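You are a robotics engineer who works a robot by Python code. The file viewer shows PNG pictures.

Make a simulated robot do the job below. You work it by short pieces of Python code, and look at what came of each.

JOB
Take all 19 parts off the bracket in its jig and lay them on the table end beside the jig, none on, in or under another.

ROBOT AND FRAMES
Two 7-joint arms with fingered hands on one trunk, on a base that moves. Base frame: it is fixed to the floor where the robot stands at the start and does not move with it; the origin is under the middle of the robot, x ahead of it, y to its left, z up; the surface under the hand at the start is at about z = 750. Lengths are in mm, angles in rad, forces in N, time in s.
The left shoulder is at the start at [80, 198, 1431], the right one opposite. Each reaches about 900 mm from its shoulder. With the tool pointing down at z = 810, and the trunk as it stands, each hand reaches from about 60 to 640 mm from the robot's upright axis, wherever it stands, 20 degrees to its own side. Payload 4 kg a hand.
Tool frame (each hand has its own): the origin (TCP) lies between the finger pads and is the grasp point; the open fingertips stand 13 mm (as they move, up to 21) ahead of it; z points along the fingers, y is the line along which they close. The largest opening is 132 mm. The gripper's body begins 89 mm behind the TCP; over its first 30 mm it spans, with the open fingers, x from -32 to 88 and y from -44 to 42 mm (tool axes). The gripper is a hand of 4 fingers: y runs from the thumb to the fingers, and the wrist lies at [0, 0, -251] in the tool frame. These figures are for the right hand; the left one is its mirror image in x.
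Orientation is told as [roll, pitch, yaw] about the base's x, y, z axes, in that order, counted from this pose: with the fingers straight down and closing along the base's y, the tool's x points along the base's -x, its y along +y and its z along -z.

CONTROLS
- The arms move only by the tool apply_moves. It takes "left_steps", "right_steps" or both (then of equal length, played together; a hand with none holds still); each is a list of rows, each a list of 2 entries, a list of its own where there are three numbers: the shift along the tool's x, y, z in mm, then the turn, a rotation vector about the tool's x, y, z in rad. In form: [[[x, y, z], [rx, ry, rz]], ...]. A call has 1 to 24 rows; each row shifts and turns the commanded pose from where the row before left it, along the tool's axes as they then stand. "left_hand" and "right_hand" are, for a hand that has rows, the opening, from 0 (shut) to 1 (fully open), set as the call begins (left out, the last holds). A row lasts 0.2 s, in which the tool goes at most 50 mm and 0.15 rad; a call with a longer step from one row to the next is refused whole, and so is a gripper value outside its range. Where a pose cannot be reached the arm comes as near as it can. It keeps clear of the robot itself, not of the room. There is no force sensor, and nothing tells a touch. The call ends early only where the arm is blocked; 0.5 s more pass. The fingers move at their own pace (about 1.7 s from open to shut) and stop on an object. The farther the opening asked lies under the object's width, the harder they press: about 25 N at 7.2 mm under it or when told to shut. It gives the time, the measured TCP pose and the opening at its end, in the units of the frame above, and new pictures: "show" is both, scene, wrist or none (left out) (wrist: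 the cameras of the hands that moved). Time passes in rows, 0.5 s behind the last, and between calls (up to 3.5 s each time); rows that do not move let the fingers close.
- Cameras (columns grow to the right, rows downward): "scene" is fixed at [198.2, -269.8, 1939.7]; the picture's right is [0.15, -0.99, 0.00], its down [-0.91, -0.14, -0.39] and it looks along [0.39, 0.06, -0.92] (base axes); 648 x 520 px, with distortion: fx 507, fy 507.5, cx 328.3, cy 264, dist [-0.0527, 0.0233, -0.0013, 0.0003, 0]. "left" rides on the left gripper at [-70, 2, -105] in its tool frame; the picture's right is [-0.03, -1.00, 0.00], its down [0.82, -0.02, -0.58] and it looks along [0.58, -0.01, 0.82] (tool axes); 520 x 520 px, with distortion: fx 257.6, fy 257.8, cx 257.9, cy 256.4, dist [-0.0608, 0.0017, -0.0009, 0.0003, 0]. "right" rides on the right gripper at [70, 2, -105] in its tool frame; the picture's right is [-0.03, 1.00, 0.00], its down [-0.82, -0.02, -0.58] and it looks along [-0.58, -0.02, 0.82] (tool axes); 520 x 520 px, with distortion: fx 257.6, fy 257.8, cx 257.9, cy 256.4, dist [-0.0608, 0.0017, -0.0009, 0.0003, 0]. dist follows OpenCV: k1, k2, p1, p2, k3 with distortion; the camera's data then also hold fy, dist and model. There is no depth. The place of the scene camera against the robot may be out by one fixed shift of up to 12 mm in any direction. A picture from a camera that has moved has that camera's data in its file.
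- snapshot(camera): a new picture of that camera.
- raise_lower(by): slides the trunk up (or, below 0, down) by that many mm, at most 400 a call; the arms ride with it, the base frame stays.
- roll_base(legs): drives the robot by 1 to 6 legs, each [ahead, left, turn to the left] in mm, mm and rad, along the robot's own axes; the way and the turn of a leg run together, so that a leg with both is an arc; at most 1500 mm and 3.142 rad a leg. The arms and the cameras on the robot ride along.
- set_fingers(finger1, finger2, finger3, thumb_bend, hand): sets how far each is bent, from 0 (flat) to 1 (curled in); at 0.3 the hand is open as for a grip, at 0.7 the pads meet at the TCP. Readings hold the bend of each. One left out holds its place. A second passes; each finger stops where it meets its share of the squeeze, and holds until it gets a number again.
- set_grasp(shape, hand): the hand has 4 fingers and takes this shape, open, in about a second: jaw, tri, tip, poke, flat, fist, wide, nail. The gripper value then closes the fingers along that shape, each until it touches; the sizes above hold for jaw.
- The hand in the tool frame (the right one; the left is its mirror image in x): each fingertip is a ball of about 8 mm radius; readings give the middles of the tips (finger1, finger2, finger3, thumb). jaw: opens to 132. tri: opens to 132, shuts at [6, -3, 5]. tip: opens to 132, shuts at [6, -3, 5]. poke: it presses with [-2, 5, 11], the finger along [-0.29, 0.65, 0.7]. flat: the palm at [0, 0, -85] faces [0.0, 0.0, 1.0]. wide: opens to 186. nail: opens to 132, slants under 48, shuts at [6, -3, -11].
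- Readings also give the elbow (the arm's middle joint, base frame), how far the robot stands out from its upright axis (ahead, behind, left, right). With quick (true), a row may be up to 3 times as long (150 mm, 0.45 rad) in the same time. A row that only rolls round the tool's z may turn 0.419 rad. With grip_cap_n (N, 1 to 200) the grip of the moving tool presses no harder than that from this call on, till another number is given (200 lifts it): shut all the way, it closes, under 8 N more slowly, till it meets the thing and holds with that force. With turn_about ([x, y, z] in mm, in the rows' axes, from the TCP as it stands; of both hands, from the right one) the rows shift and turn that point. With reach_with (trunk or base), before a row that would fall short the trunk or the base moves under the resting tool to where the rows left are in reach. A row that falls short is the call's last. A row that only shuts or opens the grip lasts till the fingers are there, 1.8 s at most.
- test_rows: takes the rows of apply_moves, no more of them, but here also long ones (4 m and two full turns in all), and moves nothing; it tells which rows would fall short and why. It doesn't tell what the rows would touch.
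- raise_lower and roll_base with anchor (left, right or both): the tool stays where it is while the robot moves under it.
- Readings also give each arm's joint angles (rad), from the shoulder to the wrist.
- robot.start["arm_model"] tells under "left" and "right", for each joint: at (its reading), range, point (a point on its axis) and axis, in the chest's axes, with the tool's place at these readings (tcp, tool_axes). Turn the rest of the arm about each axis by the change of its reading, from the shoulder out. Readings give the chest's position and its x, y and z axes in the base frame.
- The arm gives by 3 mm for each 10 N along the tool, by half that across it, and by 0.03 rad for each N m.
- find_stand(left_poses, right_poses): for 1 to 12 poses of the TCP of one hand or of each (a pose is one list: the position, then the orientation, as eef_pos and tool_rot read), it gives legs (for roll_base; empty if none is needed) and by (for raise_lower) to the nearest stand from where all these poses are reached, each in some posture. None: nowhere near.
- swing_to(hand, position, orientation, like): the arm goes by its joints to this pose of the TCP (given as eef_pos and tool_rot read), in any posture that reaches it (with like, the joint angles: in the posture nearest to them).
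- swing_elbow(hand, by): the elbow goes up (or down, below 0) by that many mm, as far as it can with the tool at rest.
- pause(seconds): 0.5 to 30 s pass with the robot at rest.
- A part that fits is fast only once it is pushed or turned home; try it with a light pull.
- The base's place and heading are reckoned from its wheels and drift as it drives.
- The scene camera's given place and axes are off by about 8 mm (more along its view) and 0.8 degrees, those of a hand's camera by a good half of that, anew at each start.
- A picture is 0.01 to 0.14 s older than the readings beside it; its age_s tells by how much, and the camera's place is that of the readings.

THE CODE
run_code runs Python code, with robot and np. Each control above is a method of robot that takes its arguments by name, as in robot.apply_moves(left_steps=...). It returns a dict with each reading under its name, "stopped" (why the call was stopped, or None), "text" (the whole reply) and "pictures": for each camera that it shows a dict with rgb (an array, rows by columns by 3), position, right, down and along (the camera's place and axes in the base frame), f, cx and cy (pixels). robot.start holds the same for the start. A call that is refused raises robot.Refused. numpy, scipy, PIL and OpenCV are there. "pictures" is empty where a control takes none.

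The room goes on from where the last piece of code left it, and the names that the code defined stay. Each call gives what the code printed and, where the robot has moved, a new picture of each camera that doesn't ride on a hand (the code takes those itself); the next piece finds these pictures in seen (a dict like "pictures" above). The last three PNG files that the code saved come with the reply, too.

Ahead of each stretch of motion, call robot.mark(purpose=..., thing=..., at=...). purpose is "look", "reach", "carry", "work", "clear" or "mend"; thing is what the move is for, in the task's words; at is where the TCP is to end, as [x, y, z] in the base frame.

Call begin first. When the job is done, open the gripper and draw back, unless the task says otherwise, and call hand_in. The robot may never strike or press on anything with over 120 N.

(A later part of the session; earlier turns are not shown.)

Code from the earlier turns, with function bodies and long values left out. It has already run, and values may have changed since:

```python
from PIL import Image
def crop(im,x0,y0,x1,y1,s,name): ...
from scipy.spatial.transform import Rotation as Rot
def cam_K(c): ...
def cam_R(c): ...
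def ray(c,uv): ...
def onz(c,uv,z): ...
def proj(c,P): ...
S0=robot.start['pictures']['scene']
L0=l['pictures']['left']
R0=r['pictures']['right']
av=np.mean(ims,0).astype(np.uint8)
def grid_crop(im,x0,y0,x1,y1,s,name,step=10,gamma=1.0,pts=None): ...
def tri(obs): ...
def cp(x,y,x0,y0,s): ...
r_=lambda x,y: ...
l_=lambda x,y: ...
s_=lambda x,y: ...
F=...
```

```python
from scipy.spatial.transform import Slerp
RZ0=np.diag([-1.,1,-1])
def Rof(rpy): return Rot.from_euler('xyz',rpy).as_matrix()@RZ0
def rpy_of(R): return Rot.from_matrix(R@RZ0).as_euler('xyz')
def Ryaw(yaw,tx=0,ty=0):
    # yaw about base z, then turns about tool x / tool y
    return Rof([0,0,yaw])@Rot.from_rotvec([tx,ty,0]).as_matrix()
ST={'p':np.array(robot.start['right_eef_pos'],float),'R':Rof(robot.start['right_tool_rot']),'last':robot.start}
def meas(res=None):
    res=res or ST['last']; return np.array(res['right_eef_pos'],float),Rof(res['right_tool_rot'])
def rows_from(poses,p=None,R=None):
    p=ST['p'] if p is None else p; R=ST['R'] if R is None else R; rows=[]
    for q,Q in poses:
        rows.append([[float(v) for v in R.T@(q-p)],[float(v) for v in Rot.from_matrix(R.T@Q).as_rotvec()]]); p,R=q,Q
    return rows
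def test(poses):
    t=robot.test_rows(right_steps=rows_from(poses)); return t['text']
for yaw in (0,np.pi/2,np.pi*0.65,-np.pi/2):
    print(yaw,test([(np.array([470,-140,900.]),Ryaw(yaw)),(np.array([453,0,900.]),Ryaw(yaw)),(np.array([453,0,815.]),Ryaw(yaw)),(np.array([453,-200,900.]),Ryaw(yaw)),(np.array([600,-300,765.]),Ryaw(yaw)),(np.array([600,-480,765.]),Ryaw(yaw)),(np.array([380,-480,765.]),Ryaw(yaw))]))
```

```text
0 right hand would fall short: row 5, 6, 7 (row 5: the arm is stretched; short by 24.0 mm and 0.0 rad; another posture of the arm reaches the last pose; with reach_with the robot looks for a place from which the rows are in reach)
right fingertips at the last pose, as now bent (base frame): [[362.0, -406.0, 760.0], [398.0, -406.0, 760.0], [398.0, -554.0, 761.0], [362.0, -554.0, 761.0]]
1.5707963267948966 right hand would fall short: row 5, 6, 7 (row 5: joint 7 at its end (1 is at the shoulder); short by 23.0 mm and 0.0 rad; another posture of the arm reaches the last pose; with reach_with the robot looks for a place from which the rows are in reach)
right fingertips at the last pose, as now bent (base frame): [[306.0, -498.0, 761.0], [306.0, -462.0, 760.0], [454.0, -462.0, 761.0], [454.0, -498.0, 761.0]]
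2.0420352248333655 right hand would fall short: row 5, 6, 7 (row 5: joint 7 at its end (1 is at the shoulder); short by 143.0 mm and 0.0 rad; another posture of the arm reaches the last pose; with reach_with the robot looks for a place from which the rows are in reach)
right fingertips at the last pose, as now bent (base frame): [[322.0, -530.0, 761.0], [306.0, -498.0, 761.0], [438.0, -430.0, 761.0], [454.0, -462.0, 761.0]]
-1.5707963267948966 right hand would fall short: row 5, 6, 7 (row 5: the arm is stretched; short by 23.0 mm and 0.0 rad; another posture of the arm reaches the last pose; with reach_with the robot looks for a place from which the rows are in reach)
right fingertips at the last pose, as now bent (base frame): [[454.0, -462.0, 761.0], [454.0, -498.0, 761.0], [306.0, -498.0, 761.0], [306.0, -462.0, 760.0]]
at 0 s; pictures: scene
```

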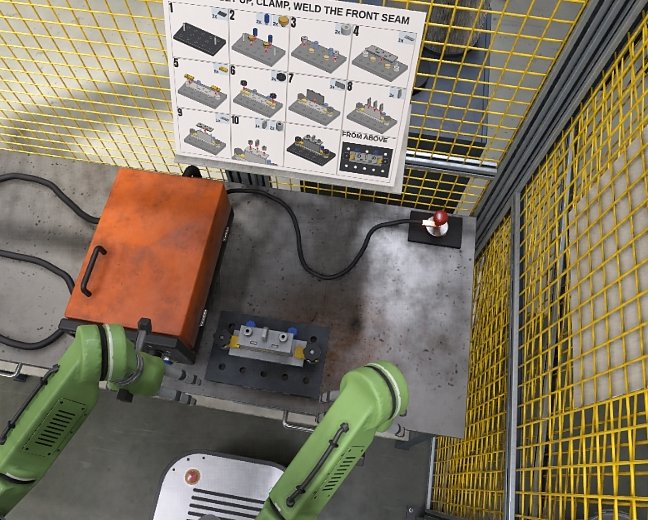

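```python
from scipy.optimize import least_squares
AM=robot.start['arm_model']
def fk(q,side='right',chest=None):
    m=AM[side]; R=np.eye(3); t=np.zeros(3); pts=[]
    for i in range(7):
        a=np.array(m['axis'][i]);a=a/np.linalg.norm(a);p=np.array(m['point'][i])
        pts.append(R@p+t)
        Ri=Rot.from_rotvec(a*(q[i]-m['at'][i])).as_matrix()
        t=R@(p-Ri@p)+t; R=R@Ri
    ch=np.array([0.9,-1.2,1430.7]) if chest is None else np.array(chest)
    T=R@np.array(m['tool_axes']).T
    return R@np.array(m['tcp'])+t+ch,T,np.array(pts)+ch
def ik(p,R,q0,dz=0,side='right'):
    rg=np.array(AM[side]['range']); ch=[0.9,-1.2,1430.7+dz]
    def f(q):
        a,T,_=fk(q,side,ch)
        return np.r_[a-p,300*Rot.from_matrix(T@R.T).as_rotvec(),0.5*(q-q0)]
    s=least_squares(f,np.clip(q0,rg[:,0]+.031,rg[:,1]-.031),bounds=(rg[:,0]+.03,rg[:,1]-.03),max_nfev=60)
    return s.x,np.linalg.norm(s.fun[:6])
q0=np.array(robot.start['right_joint angles'])
np.set_printoptions(precision=2,suppress=True,linewidth=160)
for dz in (0,-80,-150):
    print('dz',dz)
    for P in ([470,-140,870],[453,0,815],[453,-200,815],[600,-280,762],[600,-480,762],[500,-400,762],[380,-480,762],[380,-280,762]):
        q,e=ik(np.array(P,float),Ryaw(0),q0,dz); print(P,q,round(e,1),fk(q,chest=[0.9,-1.2,1430.7+dz])[2][3])
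```

```text
dz 0
[470, -140, 870] [-0.15 -0.13  0.6   1.18  0.68 -2.03 -0.74] 0.0 [ 166.37 -185.49 1131.22]
[453, 0, 815] [-0.49  0.06  0.43  0.97  0.55 -1.77 -0.53] 0.0 [ 188.31 -140.85 1133.1 ]
[453, -200, 815] [ 0.   -0.14  0.5   1.15  0.58 -1.83 -1.  ] 0.0 [ 150.66 -198.7  1120.59]
[600, -280, 762] [ 0.16  0.89 -0.21  0.33  0.31 -1.14 -1.42] 21.1 [ 340.89 -239.29 1217.42]
[600, -480, 762] [ 0.5   0.93 -0.21  0.33  0.3  -1.1  -1.77] 64.8 [ 319.5  -328.05 1228.13]
[500, -400, 762] [ 0.45  0.46  0.1   0.64  0.41 -1.42 -1.61] 0.0 [ 255.66 -282.68 1157.85]
[380, -480, 762] [ 0.75  0.14  0.28  0.89  0.46 -1.56 -1.86] 0.0 [ 171.84 -284.52 1126.47]
[380, -280, 762] [ 0.27 -0.27  0.45  1.19  0.49 -1.64 -1.35] 0.0 [  98.77 -203.46 1110.28]
dz -80
[470, -140, 870] [-0.15 -0.2   0.8   1.26  0.89 -2.37 -0.53] 0.0 [ 170.72 -184.84 1068.52]
[453, 0, 815] [-0.49 -0.05  0.63  1.11  0.72 -2.1  -0.37] 0.0 [ 181.83 -144.31 1063.28]
[453, -200, 815] [ 0.   -0.23  0.67  1.3   0.75 -2.16 -0.82] 0.0 [ 146.2  -198.68 1051.13]
[600, -280, 762] [ 0.16  0.61  0.12  0.62  0.48 -1.62 -1.24] 0.0 [ 313.07 -234.95 1113.33]
[600, -480, 762] [ 0.5   1.04 -0.21  0.33  0.36 -1.3  -1.7 ] 27.9 [ 337.74 -337.94 1179.49]
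[500, -400, 762] [ 0.45  0.24  0.35  0.91  0.57 -1.82 -1.45] 0.0 [ 227.68 -269.24 1069.  ]
[380, -480, 762] [ 0.75 -0.    0.46  1.12  0.62 -1.92 -1.71] 0.0 [ 157.56 -271.1  1048.39]
[380, -280, 762] [ 0.27 -0.4   0.6   1.4   0.64 -1.96 -1.2 ] 0.0 [  84.64 -199.61 1038.9 ]
dz -150
[470, -140, 870] [-0.15 -0.28  1.1   1.16  1.09 -2.63 -0.34] 0.0 [ 179.45 -183.53 1031.55]
[453, 0, 815] [-0.49 -0.11  0.83  1.14  0.89 -2.38 -0.19] 0.0 [ 186.04 -142.07 1012.29]
[453, -200, 815] [ 0.   -0.29  0.87  1.33  0.95 -2.46 -0.62] 0.0 [ 153.27 -198.72  999.03]
[600, -280, 762] [ 0.16  0.46  0.33  0.81  0.64 -1.96 -1.09] 0.0 [ 297.62 -232.53 1039.22]
[600, -480, 762] [ 0.5   1.14 -0.21  0.33  0.44 -1.5  -1.63] 1.9 [ 351.75 -345.53 1140.23]
[500, -400, 762] [ 0.45  0.16  0.5   1.05  0.73 -2.12 -1.29] 0.0 [ 223.19 -267.09 1005.3 ]
[380, -480, 762] [ 0.75 -0.06  0.58  1.25  0.79 -2.22 -1.53] 0.0 [ 156.96 -270.54  986.24]
[380, -280, 762] [ 0.27 -0.46  0.73  1.53  0.82 -2.26 -1.02] 0.0 [  85.49 -199.84  978.67]
at 0 s; pictures: none, as the robot has not moved
```

```python
robot.mark(purpose='reach',thing='right boss on the bracket',at=[470,-140,870])
res=robot.set_grasp(shape='tip',hand='right'); ST['last']=res
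print(res['text'])
VIEWS=[]
def snap(name=None,cam='right'):
    c=robot.snapshot(camera=cam)['pictures'][cam]
    c=dict(c); c['res']={k:v for k,v in ST['last'].items() if k not in('pictures','arm_model')}
    if cam=='right': VIEWS.append(c)
    if name: Image.fromarray(c['rgb']).resize((1040,int(1040*c['rgb'].shape[0]/c['rgb'].shape[1])),Image.BICUBIC).save(name)
    return c
R0=dict(R0); R0['res']={k:v for k,v in robot.start.items() if k not in('pictures','arm_model')}; VIEWS.append(R0)
c=snap()
p,R=meas()
tips=np.array(res['right_fingertips'])@R.T+p
grid_crop(c['rgb'],0,0,520,520,2.2,'a.png',step=20,gamma=.7,pts=proj(c,tips))
p,R=meas(robot.start)
tips=np.array(robot.start['right_fingertips'])@R.T+p
grid_crop(R0['rgb'],0,140,520,360,2.6,'b.png',step=20,gamma=.7,pts=proj(R0,tips))
```

```text
time_s: 0.9
left_eef_pos: [311.8, 58.5, 999.2]
left_tool_rot: [0.0, 0.0, 0.0]
left_grip_width: 131.7
left_shape: jaw
left_bend: [0.3, 0.3, 0.3, 0.3]
left_fingertips: [[-17.6, 74.0, 4.6], [18.4, 74.2, 5.1], [18.2, -74.1, 4.8], [-18.8, -73.5, 4.9]]
left_joint angles: [-0.538, -0.874, 1.276, 1.51, 2.183, 2.464, -1.99]
left_elbow: [53.6, 212.9, 1184.4]
right_eef_pos: [319.3, -329.7, 999.1]
right_tool_rot: [0.002, 0.0, -0.001]
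right_grip_width: 131.9
right_shape: tip
right_bend: [0.3, 0.3, 0.3, 0.3]
right_fingertips: [[18.9, 74.2, 4.7], [-18.3, 74.4, 5.2], [-18.0, -74.0, 4.7], [17.8, -74.2, 5.3]]
right_joint angles: [0.504, -0.691, 1.018, 1.684, 1.136, -2.686, -0.937]
right_elbow: [66.1, -184.5, 1153.1]
trunk travel left (down, up): [-840.0, 0.0]
robot x, y, heading: [2.9, 1.8, 0.002]
stands out: [407.0, 275.0, 342.0, 412.0]
chest position: [0.9, -1.2, 1430.7]
chest axes: [[1.0, 0.0, -0.0007], [0.0, 1.0, 0.0003], [0.0007, -0.0003, 1.0]]
at 1 s; pictures: scene, a.png, b.png
```

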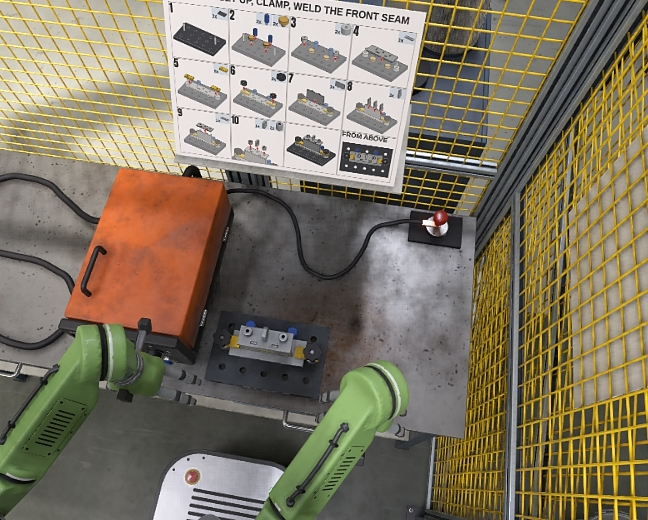

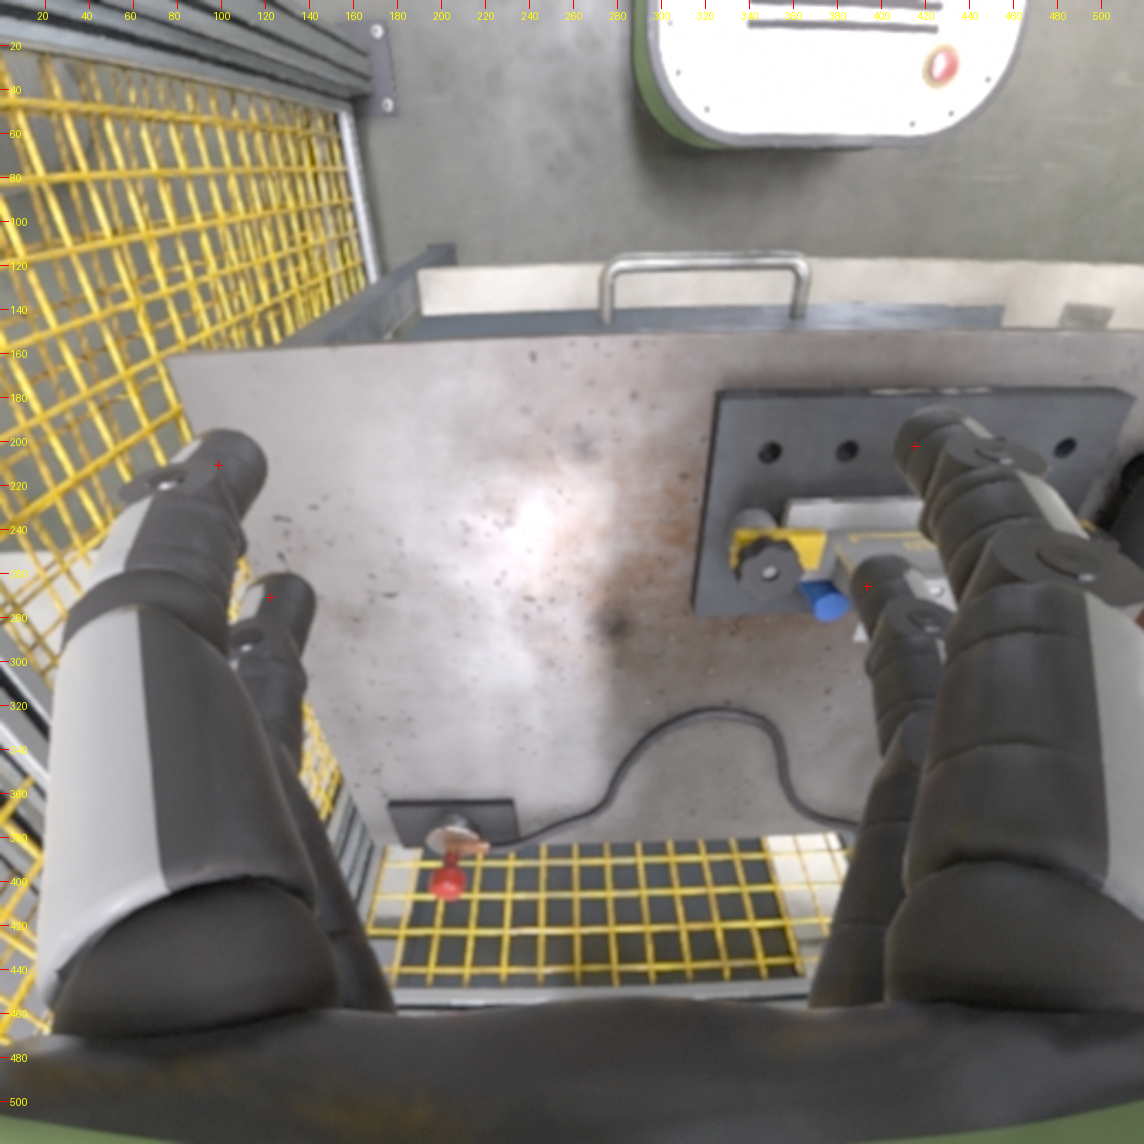

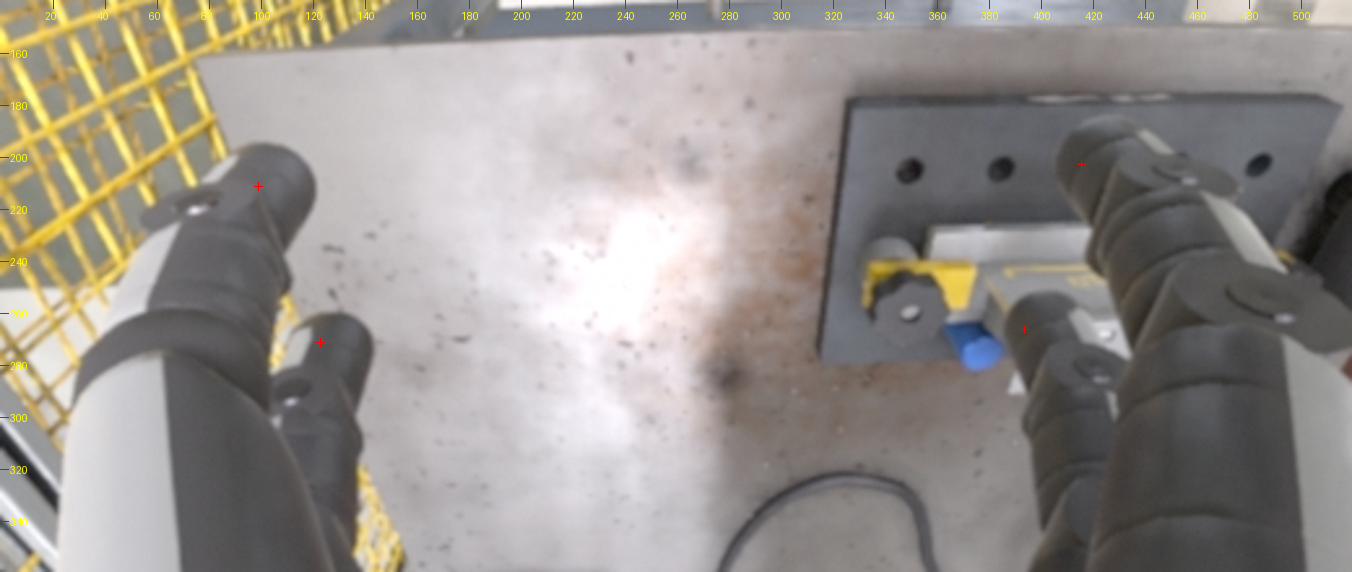

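```python
def path(wps,p=None,R=None,v=45.,w=0.13,blend=25.,wz=0.3):
    """wps: list of (pos,R[,mm per row]); returns poses per row on a corner-rounded path with soft start and end"""
    p=ST['p'] if p is None else p; R=ST['R'] if R is None else R
    P=[np.array(p,float)];Q=[R];T=[0.]
    for wp in wps:
        q=np.array(wp[0],float);Rq=wp[1];vv=wp[2] if len(wp)>2 else v
        ang=Rot.from_matrix(Q[-1].T@Rq).magnitude()
        T.append(T[-1]+max(np.linalg.norm(q-P[-1])/vv,ang/w,1e-3));P.append(q);Q.append(Rq)
    P=np.array(P);T=np.array(T);sl=Slerp(T,Rot.from_matrix(np.array(Q)))
    n=max(1,int(np.ceil(T[-1]+0.6 if T[-1]>1.5 else T[-1])))
    # time law with a short ramp at both ends
    wts=np.ones(n)
    if n>2: wts[0]=wts[-1]=0.7
    ts=np.cumsum(wts)/wts.sum()*T[-1]
    f=lambda t:np.array([np.interp(t,T,P[:,k]) for k in range(3)])
    return [(f(t),sl(min(t,T[-1])).as_matrix()) for t in ts]
LST={'p':np.array(robot.start['left_eef_pos'],float),'R':Rof(robot.start['left_tool_rot'])}
rp=path([([440,-150,1025],Ryaw(np.pi/2))])
print(len(rp))
def lin(p0,R0_,p1,R1,n):
    sl=Slerp([0,1],Rot.from_matrix(np.array([R0_,R1])))
    return [(p0+(np.array(p1)-p0)*t,sl(t).as_matrix()) for t in np.arange(1,n+1)/n]
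for tgt,yaw in (([225,170,1000],1.9),([240,200,1000],1.9)):
    lp=lin(LST['p'],LST['R'],tgt,Ryaw(yaw),len(rp))
    print(robot.test_rows(left_steps=rows_from(lp,LST['p'],LST['R']),right_steps=rows_from(rp))['text'])
```

```text
13
every row is in reach
left fingertips at the last pose, as now bent (base frame): [[149.0, 164.0, 995.0], [161.0, 130.0, 995.0], [301.0, 178.0, 995.0], [289.0, 212.0, 995.0]]
right fingertips at the last pose, as now bent (base frame): [[365.0, -167.0, 1020.0], [365.0, -131.0, 1020.0], [513.0, -131.0, 1020.0], [513.0, -167.0, 1020.0]]
every row is in reach
left fingertips at the last pose, as now bent (base frame): [[164.0, 194.0, 995.0], [176.0, 160.0, 995.0], [316.0, 208.0, 995.0], [304.0, 242.0, 995.0]]
right fingertips at the last pose, as now bent (base frame): [[365.0, -167.0, 1020.0], [365.0, -131.0, 1020.0], [513.0, -131.0, 1020.0], [513.0, -167.0, 1020.0]]
at 1 s; pictures: scene
```

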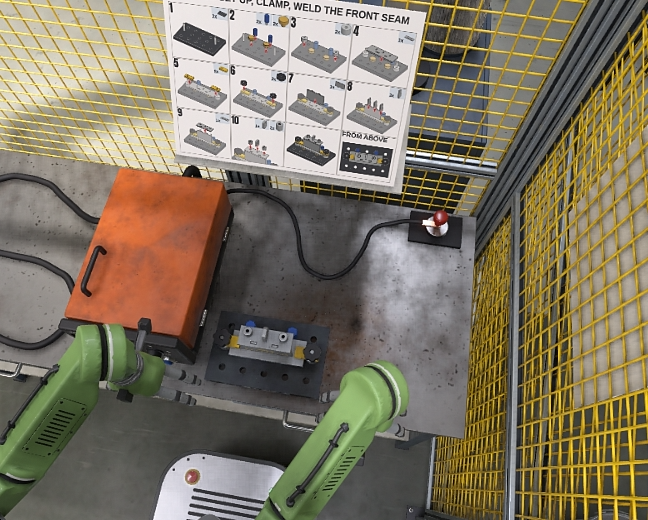

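```python
def run(poses,hand=None,cap=None,left=None,quiet=False,**kw):
    rows=rows_from(poses); assert len(rows)<=24,len(rows)
    a=dict(right_steps=rows,**kw)
    if hand is not None: a['right_hand']=float(hand)
    if cap is not None: a['grip_cap_n']=cap
    if left is not None: a['left_steps']=rows_from(left,LST['p'],LST['R'])
    res=robot.apply_moves(**a); ST['last']=res
    ST['p'],ST['R']=poses[-1]
    if left is not None: LST['p'],LST['R']=left[-1]
    p,R=meas()
    err=p-ST['p']; er=Rot.from_matrix(R@ST['R'].T).as_rotvec()
    if not quiet or res['stopped']:
        print('t',res['time_s'],'p',p,'err',err,'erot',np.round(er*1000),'w',res['right_grip_width'],'stop',res['stopped'])
    if res['stopped']: print(res['text'])
    return res
rp=lin(ST['p'],ST['R'],[450,-150,1025],Ryaw(np.pi/2),15)
lp=lin(LST['p'],LST['R'],[225,130,1000],Ryaw(2.2),15)
t=robot.test_rows(left_steps=rows_from(lp,LST['p'],LST['R']),right_steps=rows_from(rp))['text']; print(t)
if t.startswith('every'):
    res=run(rp,hand=0.36,left=lp); print(res['text'])
    c=snap('a.png'); cl=snap('b.png','left')
```

```text
every row is in reach
left fingertips at the last pose, as now bent (base frame): [[154.0, 102.0, 996.0], [175.0, 73.0, 996.0], [295.0, 160.0, 996.0], [274.0, 189.0, 996.0]]
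right fingertips at the last pose, as now bent (base frame): [[375.0, -168.0, 1019.0], [375.0, -132.0, 1019.0], [523.0, -132.0, 1019.0], [523.0, -168.0, 1020.0]]
t 4.8 p [ 450.1 -149.1 1024.2] err [ 0.1  0.9 -0.8] erot [-3. -4. -2.] w 46.8 stop None
time_s: 4.8
left_eef_pos: [227.1, 131.3, 999.8]
left_tool_rot: [0.002, 0.004, 2.197]
left_grip_width: 131.7
left_shape: jaw
left_bend: [0.3, 0.3, 0.3, 0.3]
left_fingertips: [[-17.6, 74.0, 4.6], [18.4, 74.2, 5.1], [18.2, -74.1, 4.8], [-18.8, -73.5, 4.9]]
left_joint angles: [-0.419, -0.894, 0.674, 2.227, 2.023, 2.67, -0.075]
left_elbow: [-41.8, 248.8, 1154.1]
right_eef_pos: [450.1, -149.1, 1024.2]
right_tool_rot: [-0.004, 0.003, 1.569]
right_grip_width: 46.8
right_shape: tip
right_bend: [0.56, 0.56, 0.56, 0.56]
right_fingertips: [[18.0, 30.9, 4.9], [-18.5, 31.3, 4.7], [-17.9, -31.8, 4.7], [18.4, -30.7, 5.2]]
right_joint angles: [-0.133, -0.422, 1.227, 1.169, 1.054, -2.594, -1.951]
right_elbow: [154.8, -189.7, 1191.4]
left joints allow a turn about the tool's z of: [3.142, -3.142]
right joints allow a turn about the tool's z of: [5.061, -1.222]
trunk travel left (down, up): [-840.0, 0.0]
robot x, y, heading: [2.9, 1.8, 0.002]
stands out: [518.0, 275.0, 325.0, 275.0]
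chest position: [0.7, 0.0, 1433.5]
chest axes: [[1.0, 0.0, -0.0008], [0.0, 1.0, -0.0001], [0.0008, 0.0001, 1.0]]
at 5 s; pictures: scene, a.png, b.png
```

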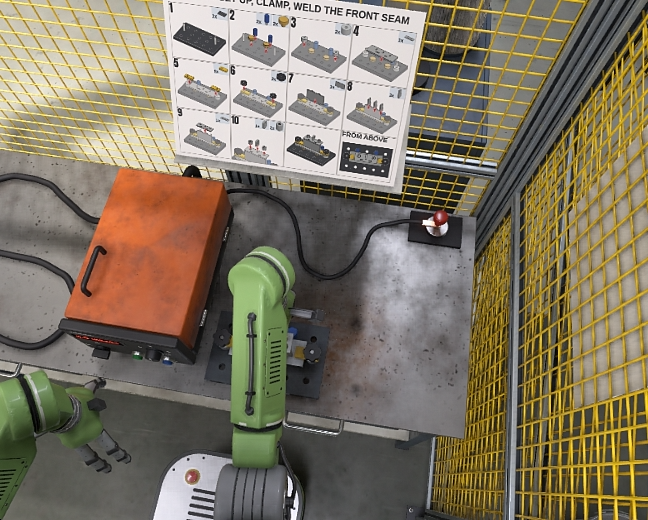

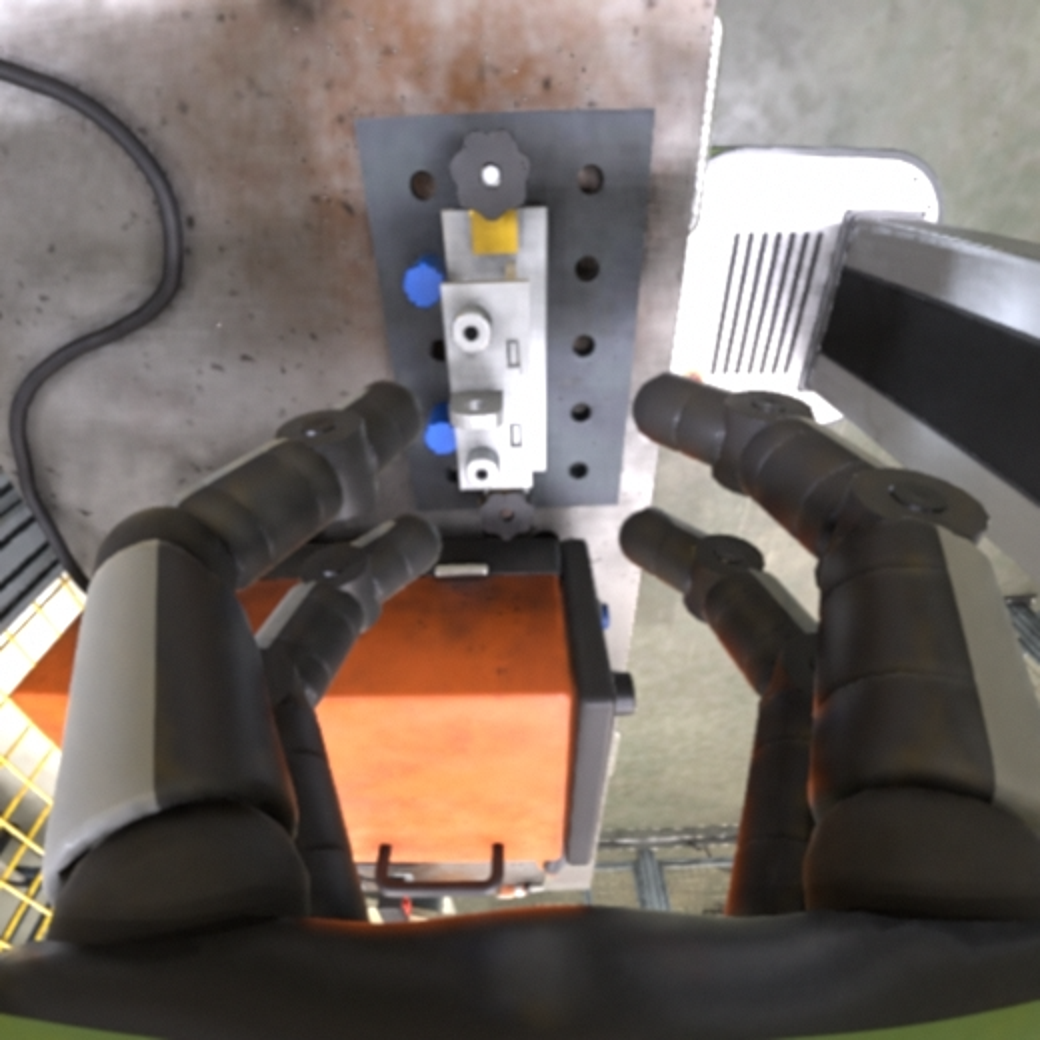

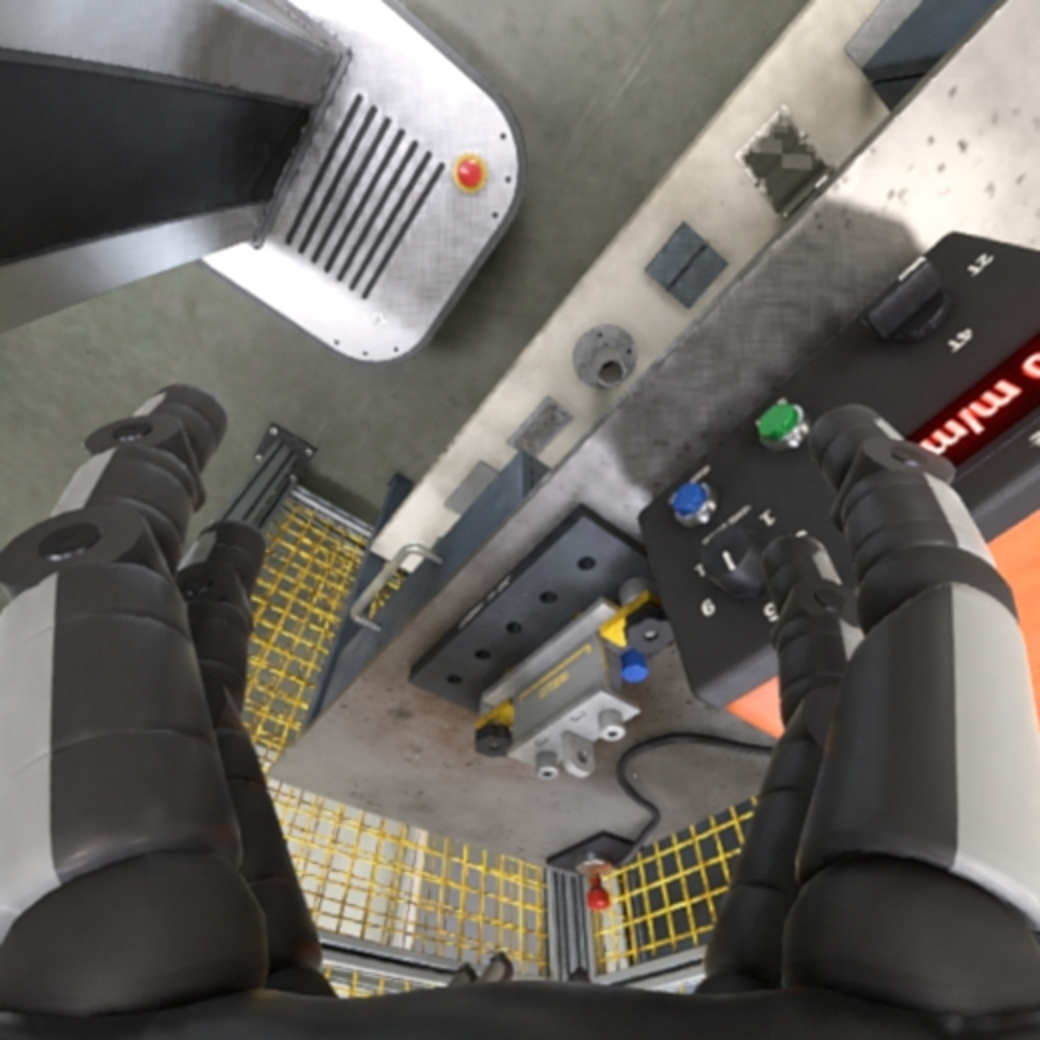

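```python
V1=c; L1=cl
grid_crop(V1['rgb'],170,45,340,275,6,'a.png',gamma=1.2)
grid_crop(L1['rgb'],195,245,345,400,8,'b.png',gamma=.9)
```

```text
at 5 s; pictures: a.png, b.png
```

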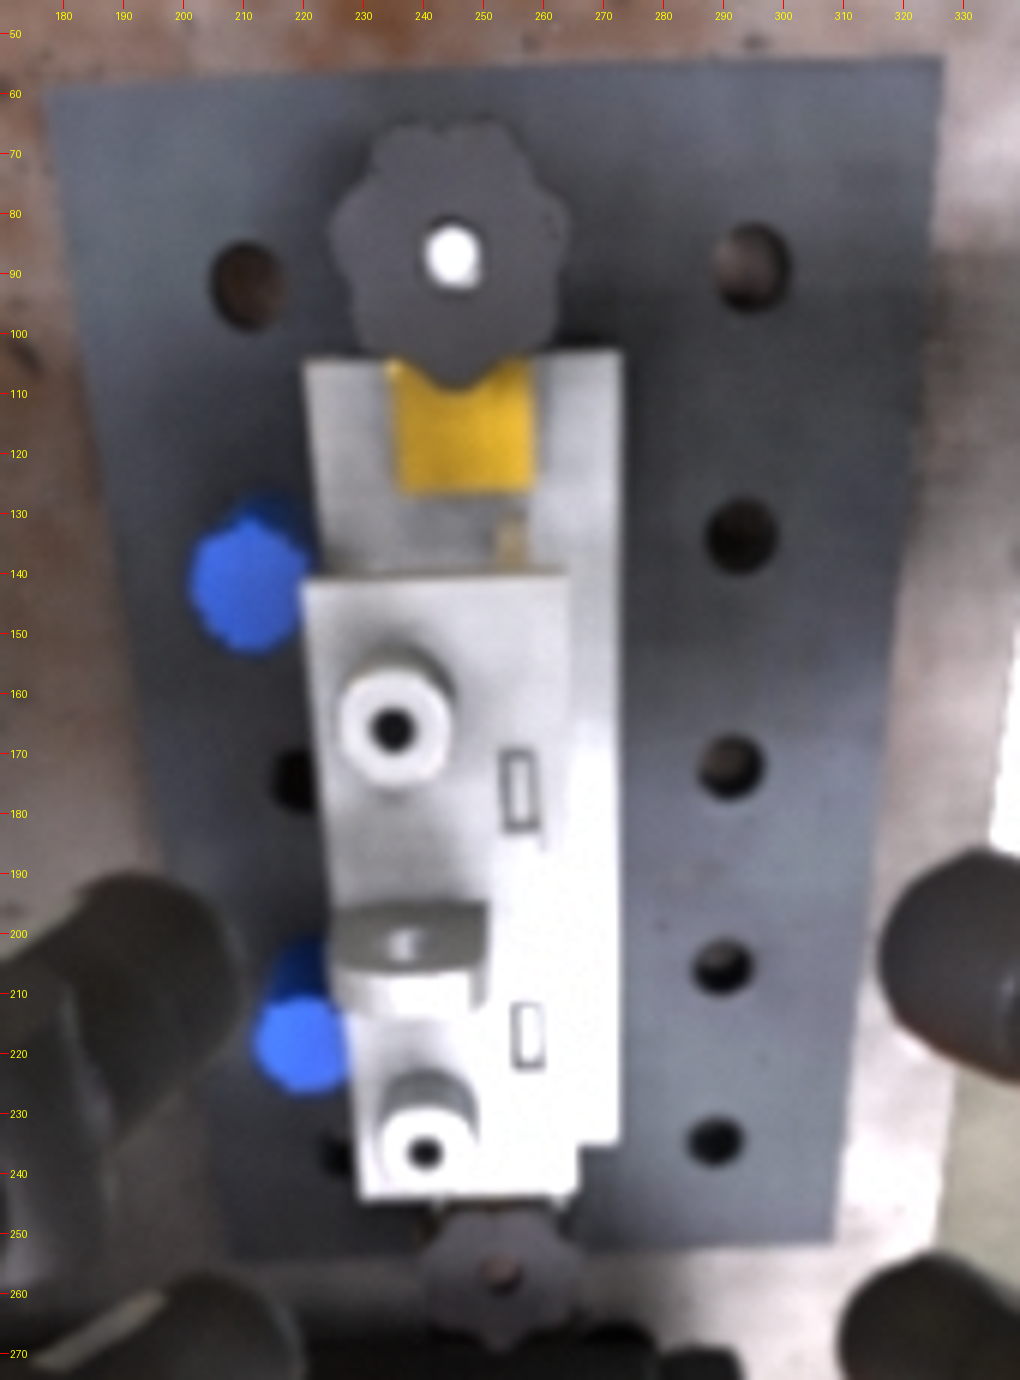

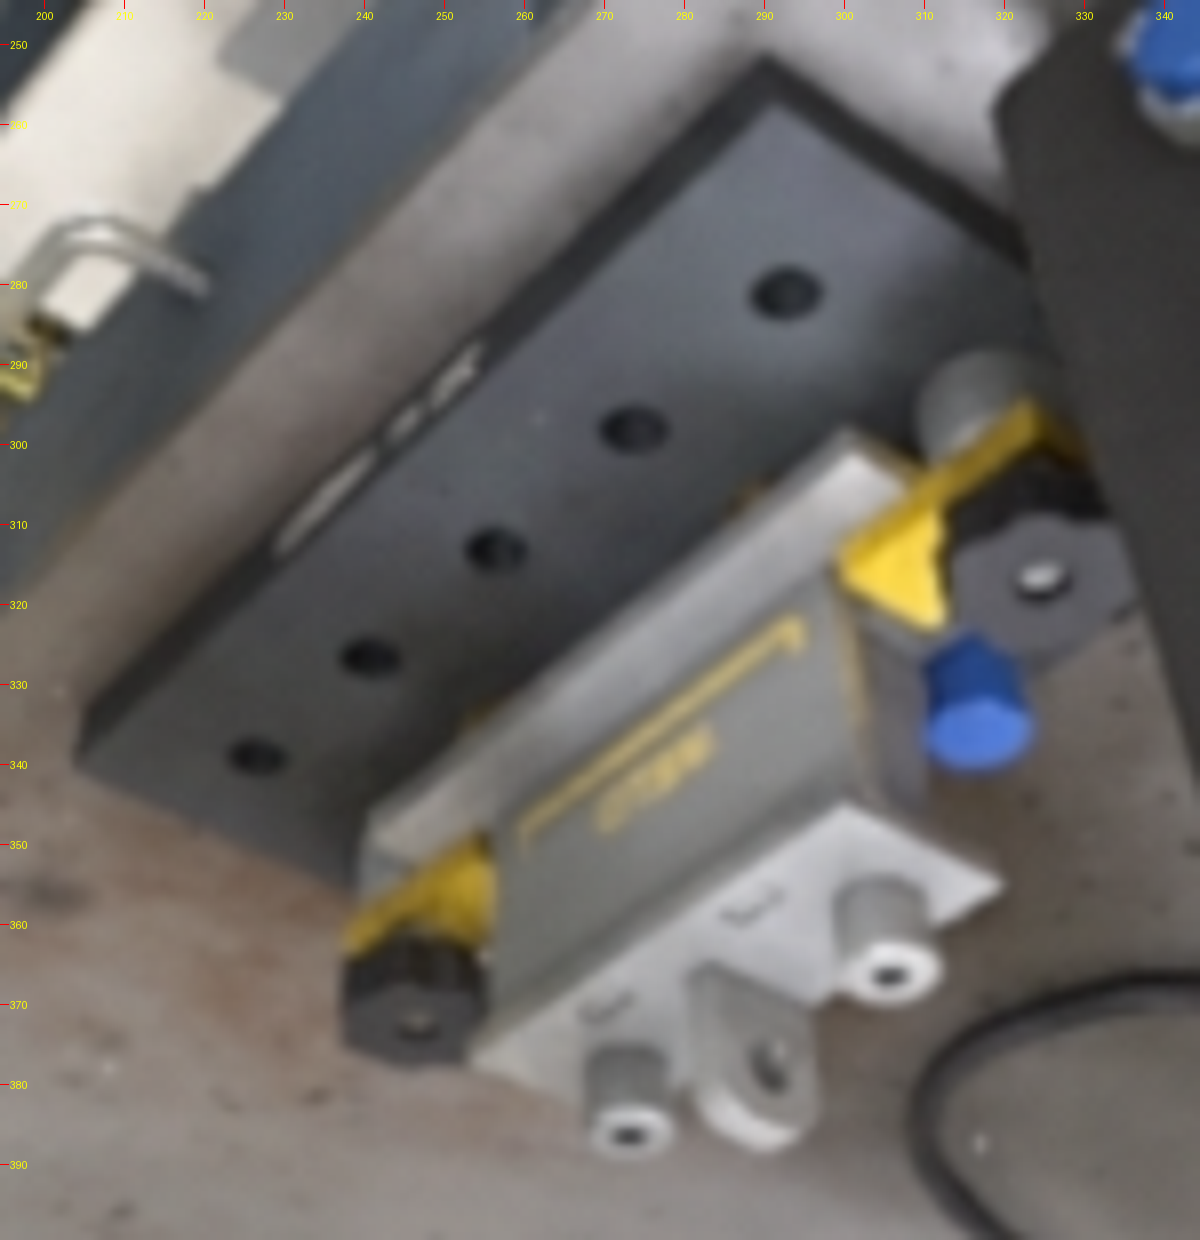

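```python
v_=lambda x,y:cp(x,y,170,45,6); m_=lambda x,y:cp(x,y,195,245,8)
for cc in (L0,L1): cc['kind']='L'
L0['res']=R0['res']; S0['kind']='S'
for cc in VIEWS: cc['kind']='R'
OBS={
'h1':[(R0,r_(1105,260)),(L0,l_(271,269)),(S0,s_(243,600)),(V1,v_(716,1140)),(L1,m_(787,294))],
'h2':[(L0,l_(508,286)),(S0,s_(430,631)),(V1,v_(722,967)),(L1,m_(634,429))],
'h3':[(L0,l_(736,309)),(S0,s_(620,663)),(V1,v_(731,767)),(L1,m_(496,550))],
'h4':[(R0,r_(511,270)),(L0,l_(953,334)),(S0,s_(810,694)),(V1,v_(741,535)),(L1,m_(371,659))],
'h5':[(R0,r_(300,274)),(L0,l_(1155,364)),(S0,s_(1000,726)),(V1,v_(752,268)),(L1,m_(258,758))],
'hb5':[(S0,s_(1067,353)),(V1,v_(247,287))],
'cFL':[(R0,r_(1298,124)),(L0,l_(84,451)),(S0,s_(85,710)),(V1,v_(833,1243)),(L1,m_(778,101))],
'cFR':[(R0,r_(166,130)),(L0,l_(1218,548)),(S0,s_(1113,888)),(V1,v_(944,57))],
'cBR':[(R0,r_(95,714)),(S0,s_(1216,243)),(V1,v_(45,90))],
'cFLb':[(R0,r_(1245,97)),(L1,m_(766,55))],
'plFR':[(R0,r_(355,412)),(L0,l_(1233,207)),(S0,s_(968,600)),(V1,v_(622,352))],
'plBR':[(S0,s_(1008,372)),(V1,v_(304,361))],
'plFL':[(L0,l_(383,95)),(S0,s_(301,486)),(V1,v_(619,1142)),(L1,m_(851,453))],
'studR':[(R0,r_(300,601)),(S0,s_(1053,467)),(V1,v_(453,257)),(L1,m_(418,1024))],
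'studL':[(S0,s_(240,336)),(V1,v_(503,1274)),(L1,m_(1041,579))],
'pinR':[(R0,r_(467,697)),(S0,s_(877,285)),(V1,v_(250,586))],
'pinL':[(S0,s_(500,224)),(V1,v_(305,1046)),(L1,m_(979,733))],
'topBR':[(R0,r_(526,789)),(S0,s_(886,300)),(V1,v_(300,581))],
'topFR':[(S0,s_(857,476)),(V1,v_(567,577)),(L1,m_(470,1058))],
'topFL':[(S0,s_(385,400)),(V1,v_(579,1191)),(L1,m_(846,803))],
'topBL':[(S0,s_(414,226)),(V1,v_(360,1199)),(L1,m_(1003,884))],
'tabR':[(R0,r_(747,650)),(S0,s_(717,414)),(V1,v_(519,791)),(L1,m_(606,1006))],
'tabL':[(S0,s_(526,385)),(V1,v_(528,1036)),(L1,m_(752,908))],
'bossR':[(S0,s_(794,328)),(V1,v_(394,730)),(L1,m_(631,1135))],
'bossL':[(S0,s_(472,277)),(V1,v_(426,1153)),(L1,m_(890,974))],
'lugtop':[(V1,v_(412,995)),(L1,m_(752,1128))],
'clampR_b':[(V1,v_(399,492)),(R0,r_(432,592)),(S0,s_(912,414))],
'clampR_f':[(V1,v_(535,489)),(R0,r_(453,500)),(S0,s_(893,517))],
}
CAL={'R':np.zeros(6),'L':np.zeros(6),'S':np.zeros(6)}
def cor(c,cal=None):
    """camera with mounting correction (in the camera's own axes)"""
    x=(CAL if cal is None else cal)[c['kind']]
    M=cam_R(c); U,_,Vt=np.linalg.svd(M); M=U@Vt
    d=dict(c); d['position']=np.array(c['position'])+M.T@x[:3]
    M2=Rot.from_rotvec(x[3:]/1000).as_matrix().T@M
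    d['right'],d['down'],d['along']=M2
    return d
TIPOBS=[]
def bundle(verbose=True,extra=None):
    global CAL,PT
    names=list(OBS); views=[]
    for k in names:
        for c,_ in OBS[k]:
            if c['kind']!='S' and not any(c is v for v in views): views.append(c)
    X0=np.array([tri([(cor(c),uv) for c,uv in OBS[k]])[0] for k in names])
    nv=len(views)
    def unpack(x):
        cal={'R':x[:6],'L':x[6:12],'S':x[12:18]}
        return cal,x[18:18+6*nv].reshape(nv,6),x[18+6*nv:].reshape(-1,3)
    def f(x):
        cal,dv,X=unpack(x); out=[]
        cams={}
        for i,v in enumerate(views): cams[id(v)]=cor(v,{v['kind']:cal[v['kind']]+dv[i]})
        cams[id(S0)]=cor(S0,cal)
        for k,P in zip(names,X):
            for c,uv in OBS[k]: out+=list((proj(cams[id(c)],P)[0]-uv)/(0.3 if c['kind']=='S' else 0.4))
        for kk,s in(('R',(3,5)),('L',(3,5)),('S',(10,10))): out+=list(cal[kk][:3]/s[0])+list(cal[kk][3:]/s[1])
        out+=list((dv/np.array([.4,.4,.4,1.5,1.5,1.5])).ravel())
        for c,P,uv,s in TIPOBS: out+=list((proj(cor(c,cal),P)[0]-uv)/s)
        D=dict(zip(names,X))
        if extra: out+=list(extra(D))
        return np.array(out)
    s=least_squares(f,np.r_[CAL['R'],CAL['L'],CAL['S'],np.zeros(6*nv),X0.ravel()],loss='soft_l1')
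    CAL,dv,X=unpack(s.x); PT=dict(zip(names,X))
    cov=np.linalg.inv(s.jac.T@s.jac); sd=np.sqrt(np.diag(cov))
    print(CAL,'sd R',sd[:6],'rms',np.sqrt(np.mean(s.fun**2)))
    if verbose:
        for i,k in enumerate(names): print(k,PT[k],sd[18+6*nv+3*i:18+6*nv+3*i+3],np.round([np.linalg.norm(proj(cor(c),PT[k])[0]-uv) for c,uv in OBS[k]],1))
def flat(D):
    zs=np.array([D[k][2] for k in('h1','h2','h3','h4','h5','hb5','cFL','cFR','cBR')]); return (zs-zs.mean())/0.2
bundle(extra=flat)
```

```text
{'R': array([-0.15,  4.47,  0.19, -3.02,  4.58,  2.85]), 'L': array([-0.93, -0.1 ,  3.8 , -0.03,  4.92, -8.81]), 'S': array([  5.53,  -4.7 ,  -9.99,   5.28,   7.68, -11.12])} sd R [1.33 2.09 2.32 3.22 3.32 3.4 ] rms 0.6192137614645266
h1 [405.61  -3.56 775.85] [0.85 0.75 3.22] [0.3 0.5 0.2 0.3 0.2]
h2 [405.95 -53.21 775.83] [0.86 0.74 3.21] [0.3 0.2 0.5 0.4]
h3 [ 405.95 -102.91  775.82] [0.89 0.79 3.21] [0.3 0.1 0.6 0.4]
h4 [ 406.2  -152.56  775.85] [0.94 0.87 3.21] [0.7 0.2 0.1 0.7 0.5]
h5 [ 406.22 -202.22  775.85] [1.02 0.97 3.22] [0.7 0.3 0.1 0.7 0.5]
hb5 [ 505.85 -201.87  775.81] [1.39 1.18 3.22] [0.1 0.6]
cFL [371.25  30.99 775.71] [0.8  0.77 3.22] [0.3 0.3 0.4 0.5 0.8]
cFR [ 371.98 -237.14  775.8 ] [1.   1.04 3.22] [0.3 0.3 0.5 0.3]
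cBR [ 540.36 -236.15  775.8 ] [1.6  1.33 3.22] [0.5 0.6 0.7]
cFLb [370.99  31.03 758.37] [0.9  0.83 3.31] [0.3 0.3]
plFR [ 432.92 -189.84  795.99] [1.07 0.99 3.21] [0.3 0.4 0.1 0.2]
plBR [ 493.68 -189.39  793.21] [1.77 1.26 8.03] [0.2 0.7]
plFL [432.16 -15.85 796.6 ] [0.95 0.79 3.21] [0.5 0.4 0.5 0.3]
studR [ 462.84 -206.9   827.05] [1.19 1.04 3.25] [0.4 0.1 0.5 0.6]
studL [461.74   1.95 827.42] [1.1  0.93 3.18] [0.1 0.4 0.2]
pinR [ 505.64 -152.5   812.26] [1.34 1.11 3.45] [0.3 0.2 0.5]
pinL [505.43 -52.9  811.71] [1.25 1.09 3.34] [0.3 0.3 0.6]
topBR [ 488.68 -162.65  863.17] [1.23 1.04 3.25] [0.3 0.6 0.5]
topFR [ 444.93 -161.91  861.49] [1.04 0.96 3.17] [0.2 0.4 0.4]
topFL [444.07 -43.25 861.85] [1.03 0.97 3.09] [1.  0.3 0.4]
topBL [488.74 -42.56 862.12] [1.2  1.   3.13] [0.3 0.7 0.5]
tabR [ 453.73 -126.    862.01] [1.04 0.98 3.16] [1.2 0.2 1.  0.2]
tabL [453.43 -78.95 862.61] [1.01 0.92 3.11] [0.1 0.6 0.4]
bossR [ 473.74 -142.26  877.91] [1.13 1.   3.16] [0.2 0.4 0.3]
bossL [473.45 -62.66 877.94] [1.08 0.97 3.09] [0.1 0.4 0.4]
lugtop [ 472.2  -102.69  893.17] [1.11 1.04 3.09] [0.6 0.8]
clampR_b [ 475.44 -167.61  808.44] [1.3  1.05 3.48] [0.9 0.6 0.2]
clampR_f [ 449.7  -167.5   807.12] [1.13 0.98 3.39] [0.5 0.3 0.6]
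at 5 s; pictures: none, as the robot has not moved
```

```python
res=robot.raise_lower(by=-110); ST['last']=res
print(res['text'])
ST['p']=ST['p']+[0,0,-110]; LST['p']=LST['p']+[0,0,-110]
V2=snap('a.png'); V2['kind']='R'; L2=snap(None,'left'); L2['kind']='L'
names=list(PT)
grid_crop(V2['rgb'],150,0,370,300,5,'a.png',gamma=1.2,pts=proj(cor(V2),[PT[k] for k in names]))
grid_crop(L2['rgb'],185,290,365,460,7,'b.png',gamma=.9,pts=proj(cor(L2),[PT[k] for k in names]))
```

```text
time_s: 6.6
left_eef_pos: [227.2, 131.2, 890.3]
left_tool_rot: [0.002, 0.004, 2.197]
left_grip_width: 131.7
left_shape: jaw
left_bend: [0.3, 0.3, 0.3, 0.3]
left_fingertips: [[-17.6, 74.0, 4.6], [18.4, 74.2, 5.1], [18.2, -74.1, 4.8], [-18.8, -73.5, 4.9]]
left_joint angles: [-0.421, -0.873, 0.649, 2.239, 1.995, 2.7, -0.101]
left_elbow: [-38.5, 251.8, 1043.6]
right_eef_pos: [450.1, -151.1, 915.7]
right_tool_rot: [-0.002, 0.003, 1.569]
right_grip_width: 46.8
right_shape: tip
right_bend: [0.56, 0.56, 0.56, 0.56]
right_fingertips: [[18.0, 30.9, 4.9], [-18.5, 31.3, 4.7], [-17.9, -31.8, 4.7], [18.4, -30.7, 5.2]]
right_joint angles: [-0.131, -0.422, 1.223, 1.178, 1.066, -2.608, -1.941]
right_elbow: [156.5, -189.3, 1081.5]
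trunk travel left (down, up): [-730.0, 110.0]
robot x, y, heading: [2.9, 1.8, 0.002]
stands out: [517.0, 275.0, 325.0, 275.0]
chest position: [1.1, 0.3, 1323.1]
chest axes: [[1.0, 0.0, -0.0008], [0.0, 1.0, -0.0001], [0.0008, 0.0001, 1.0]]
at 7 s; pictures: scene, a.png, b.png
```

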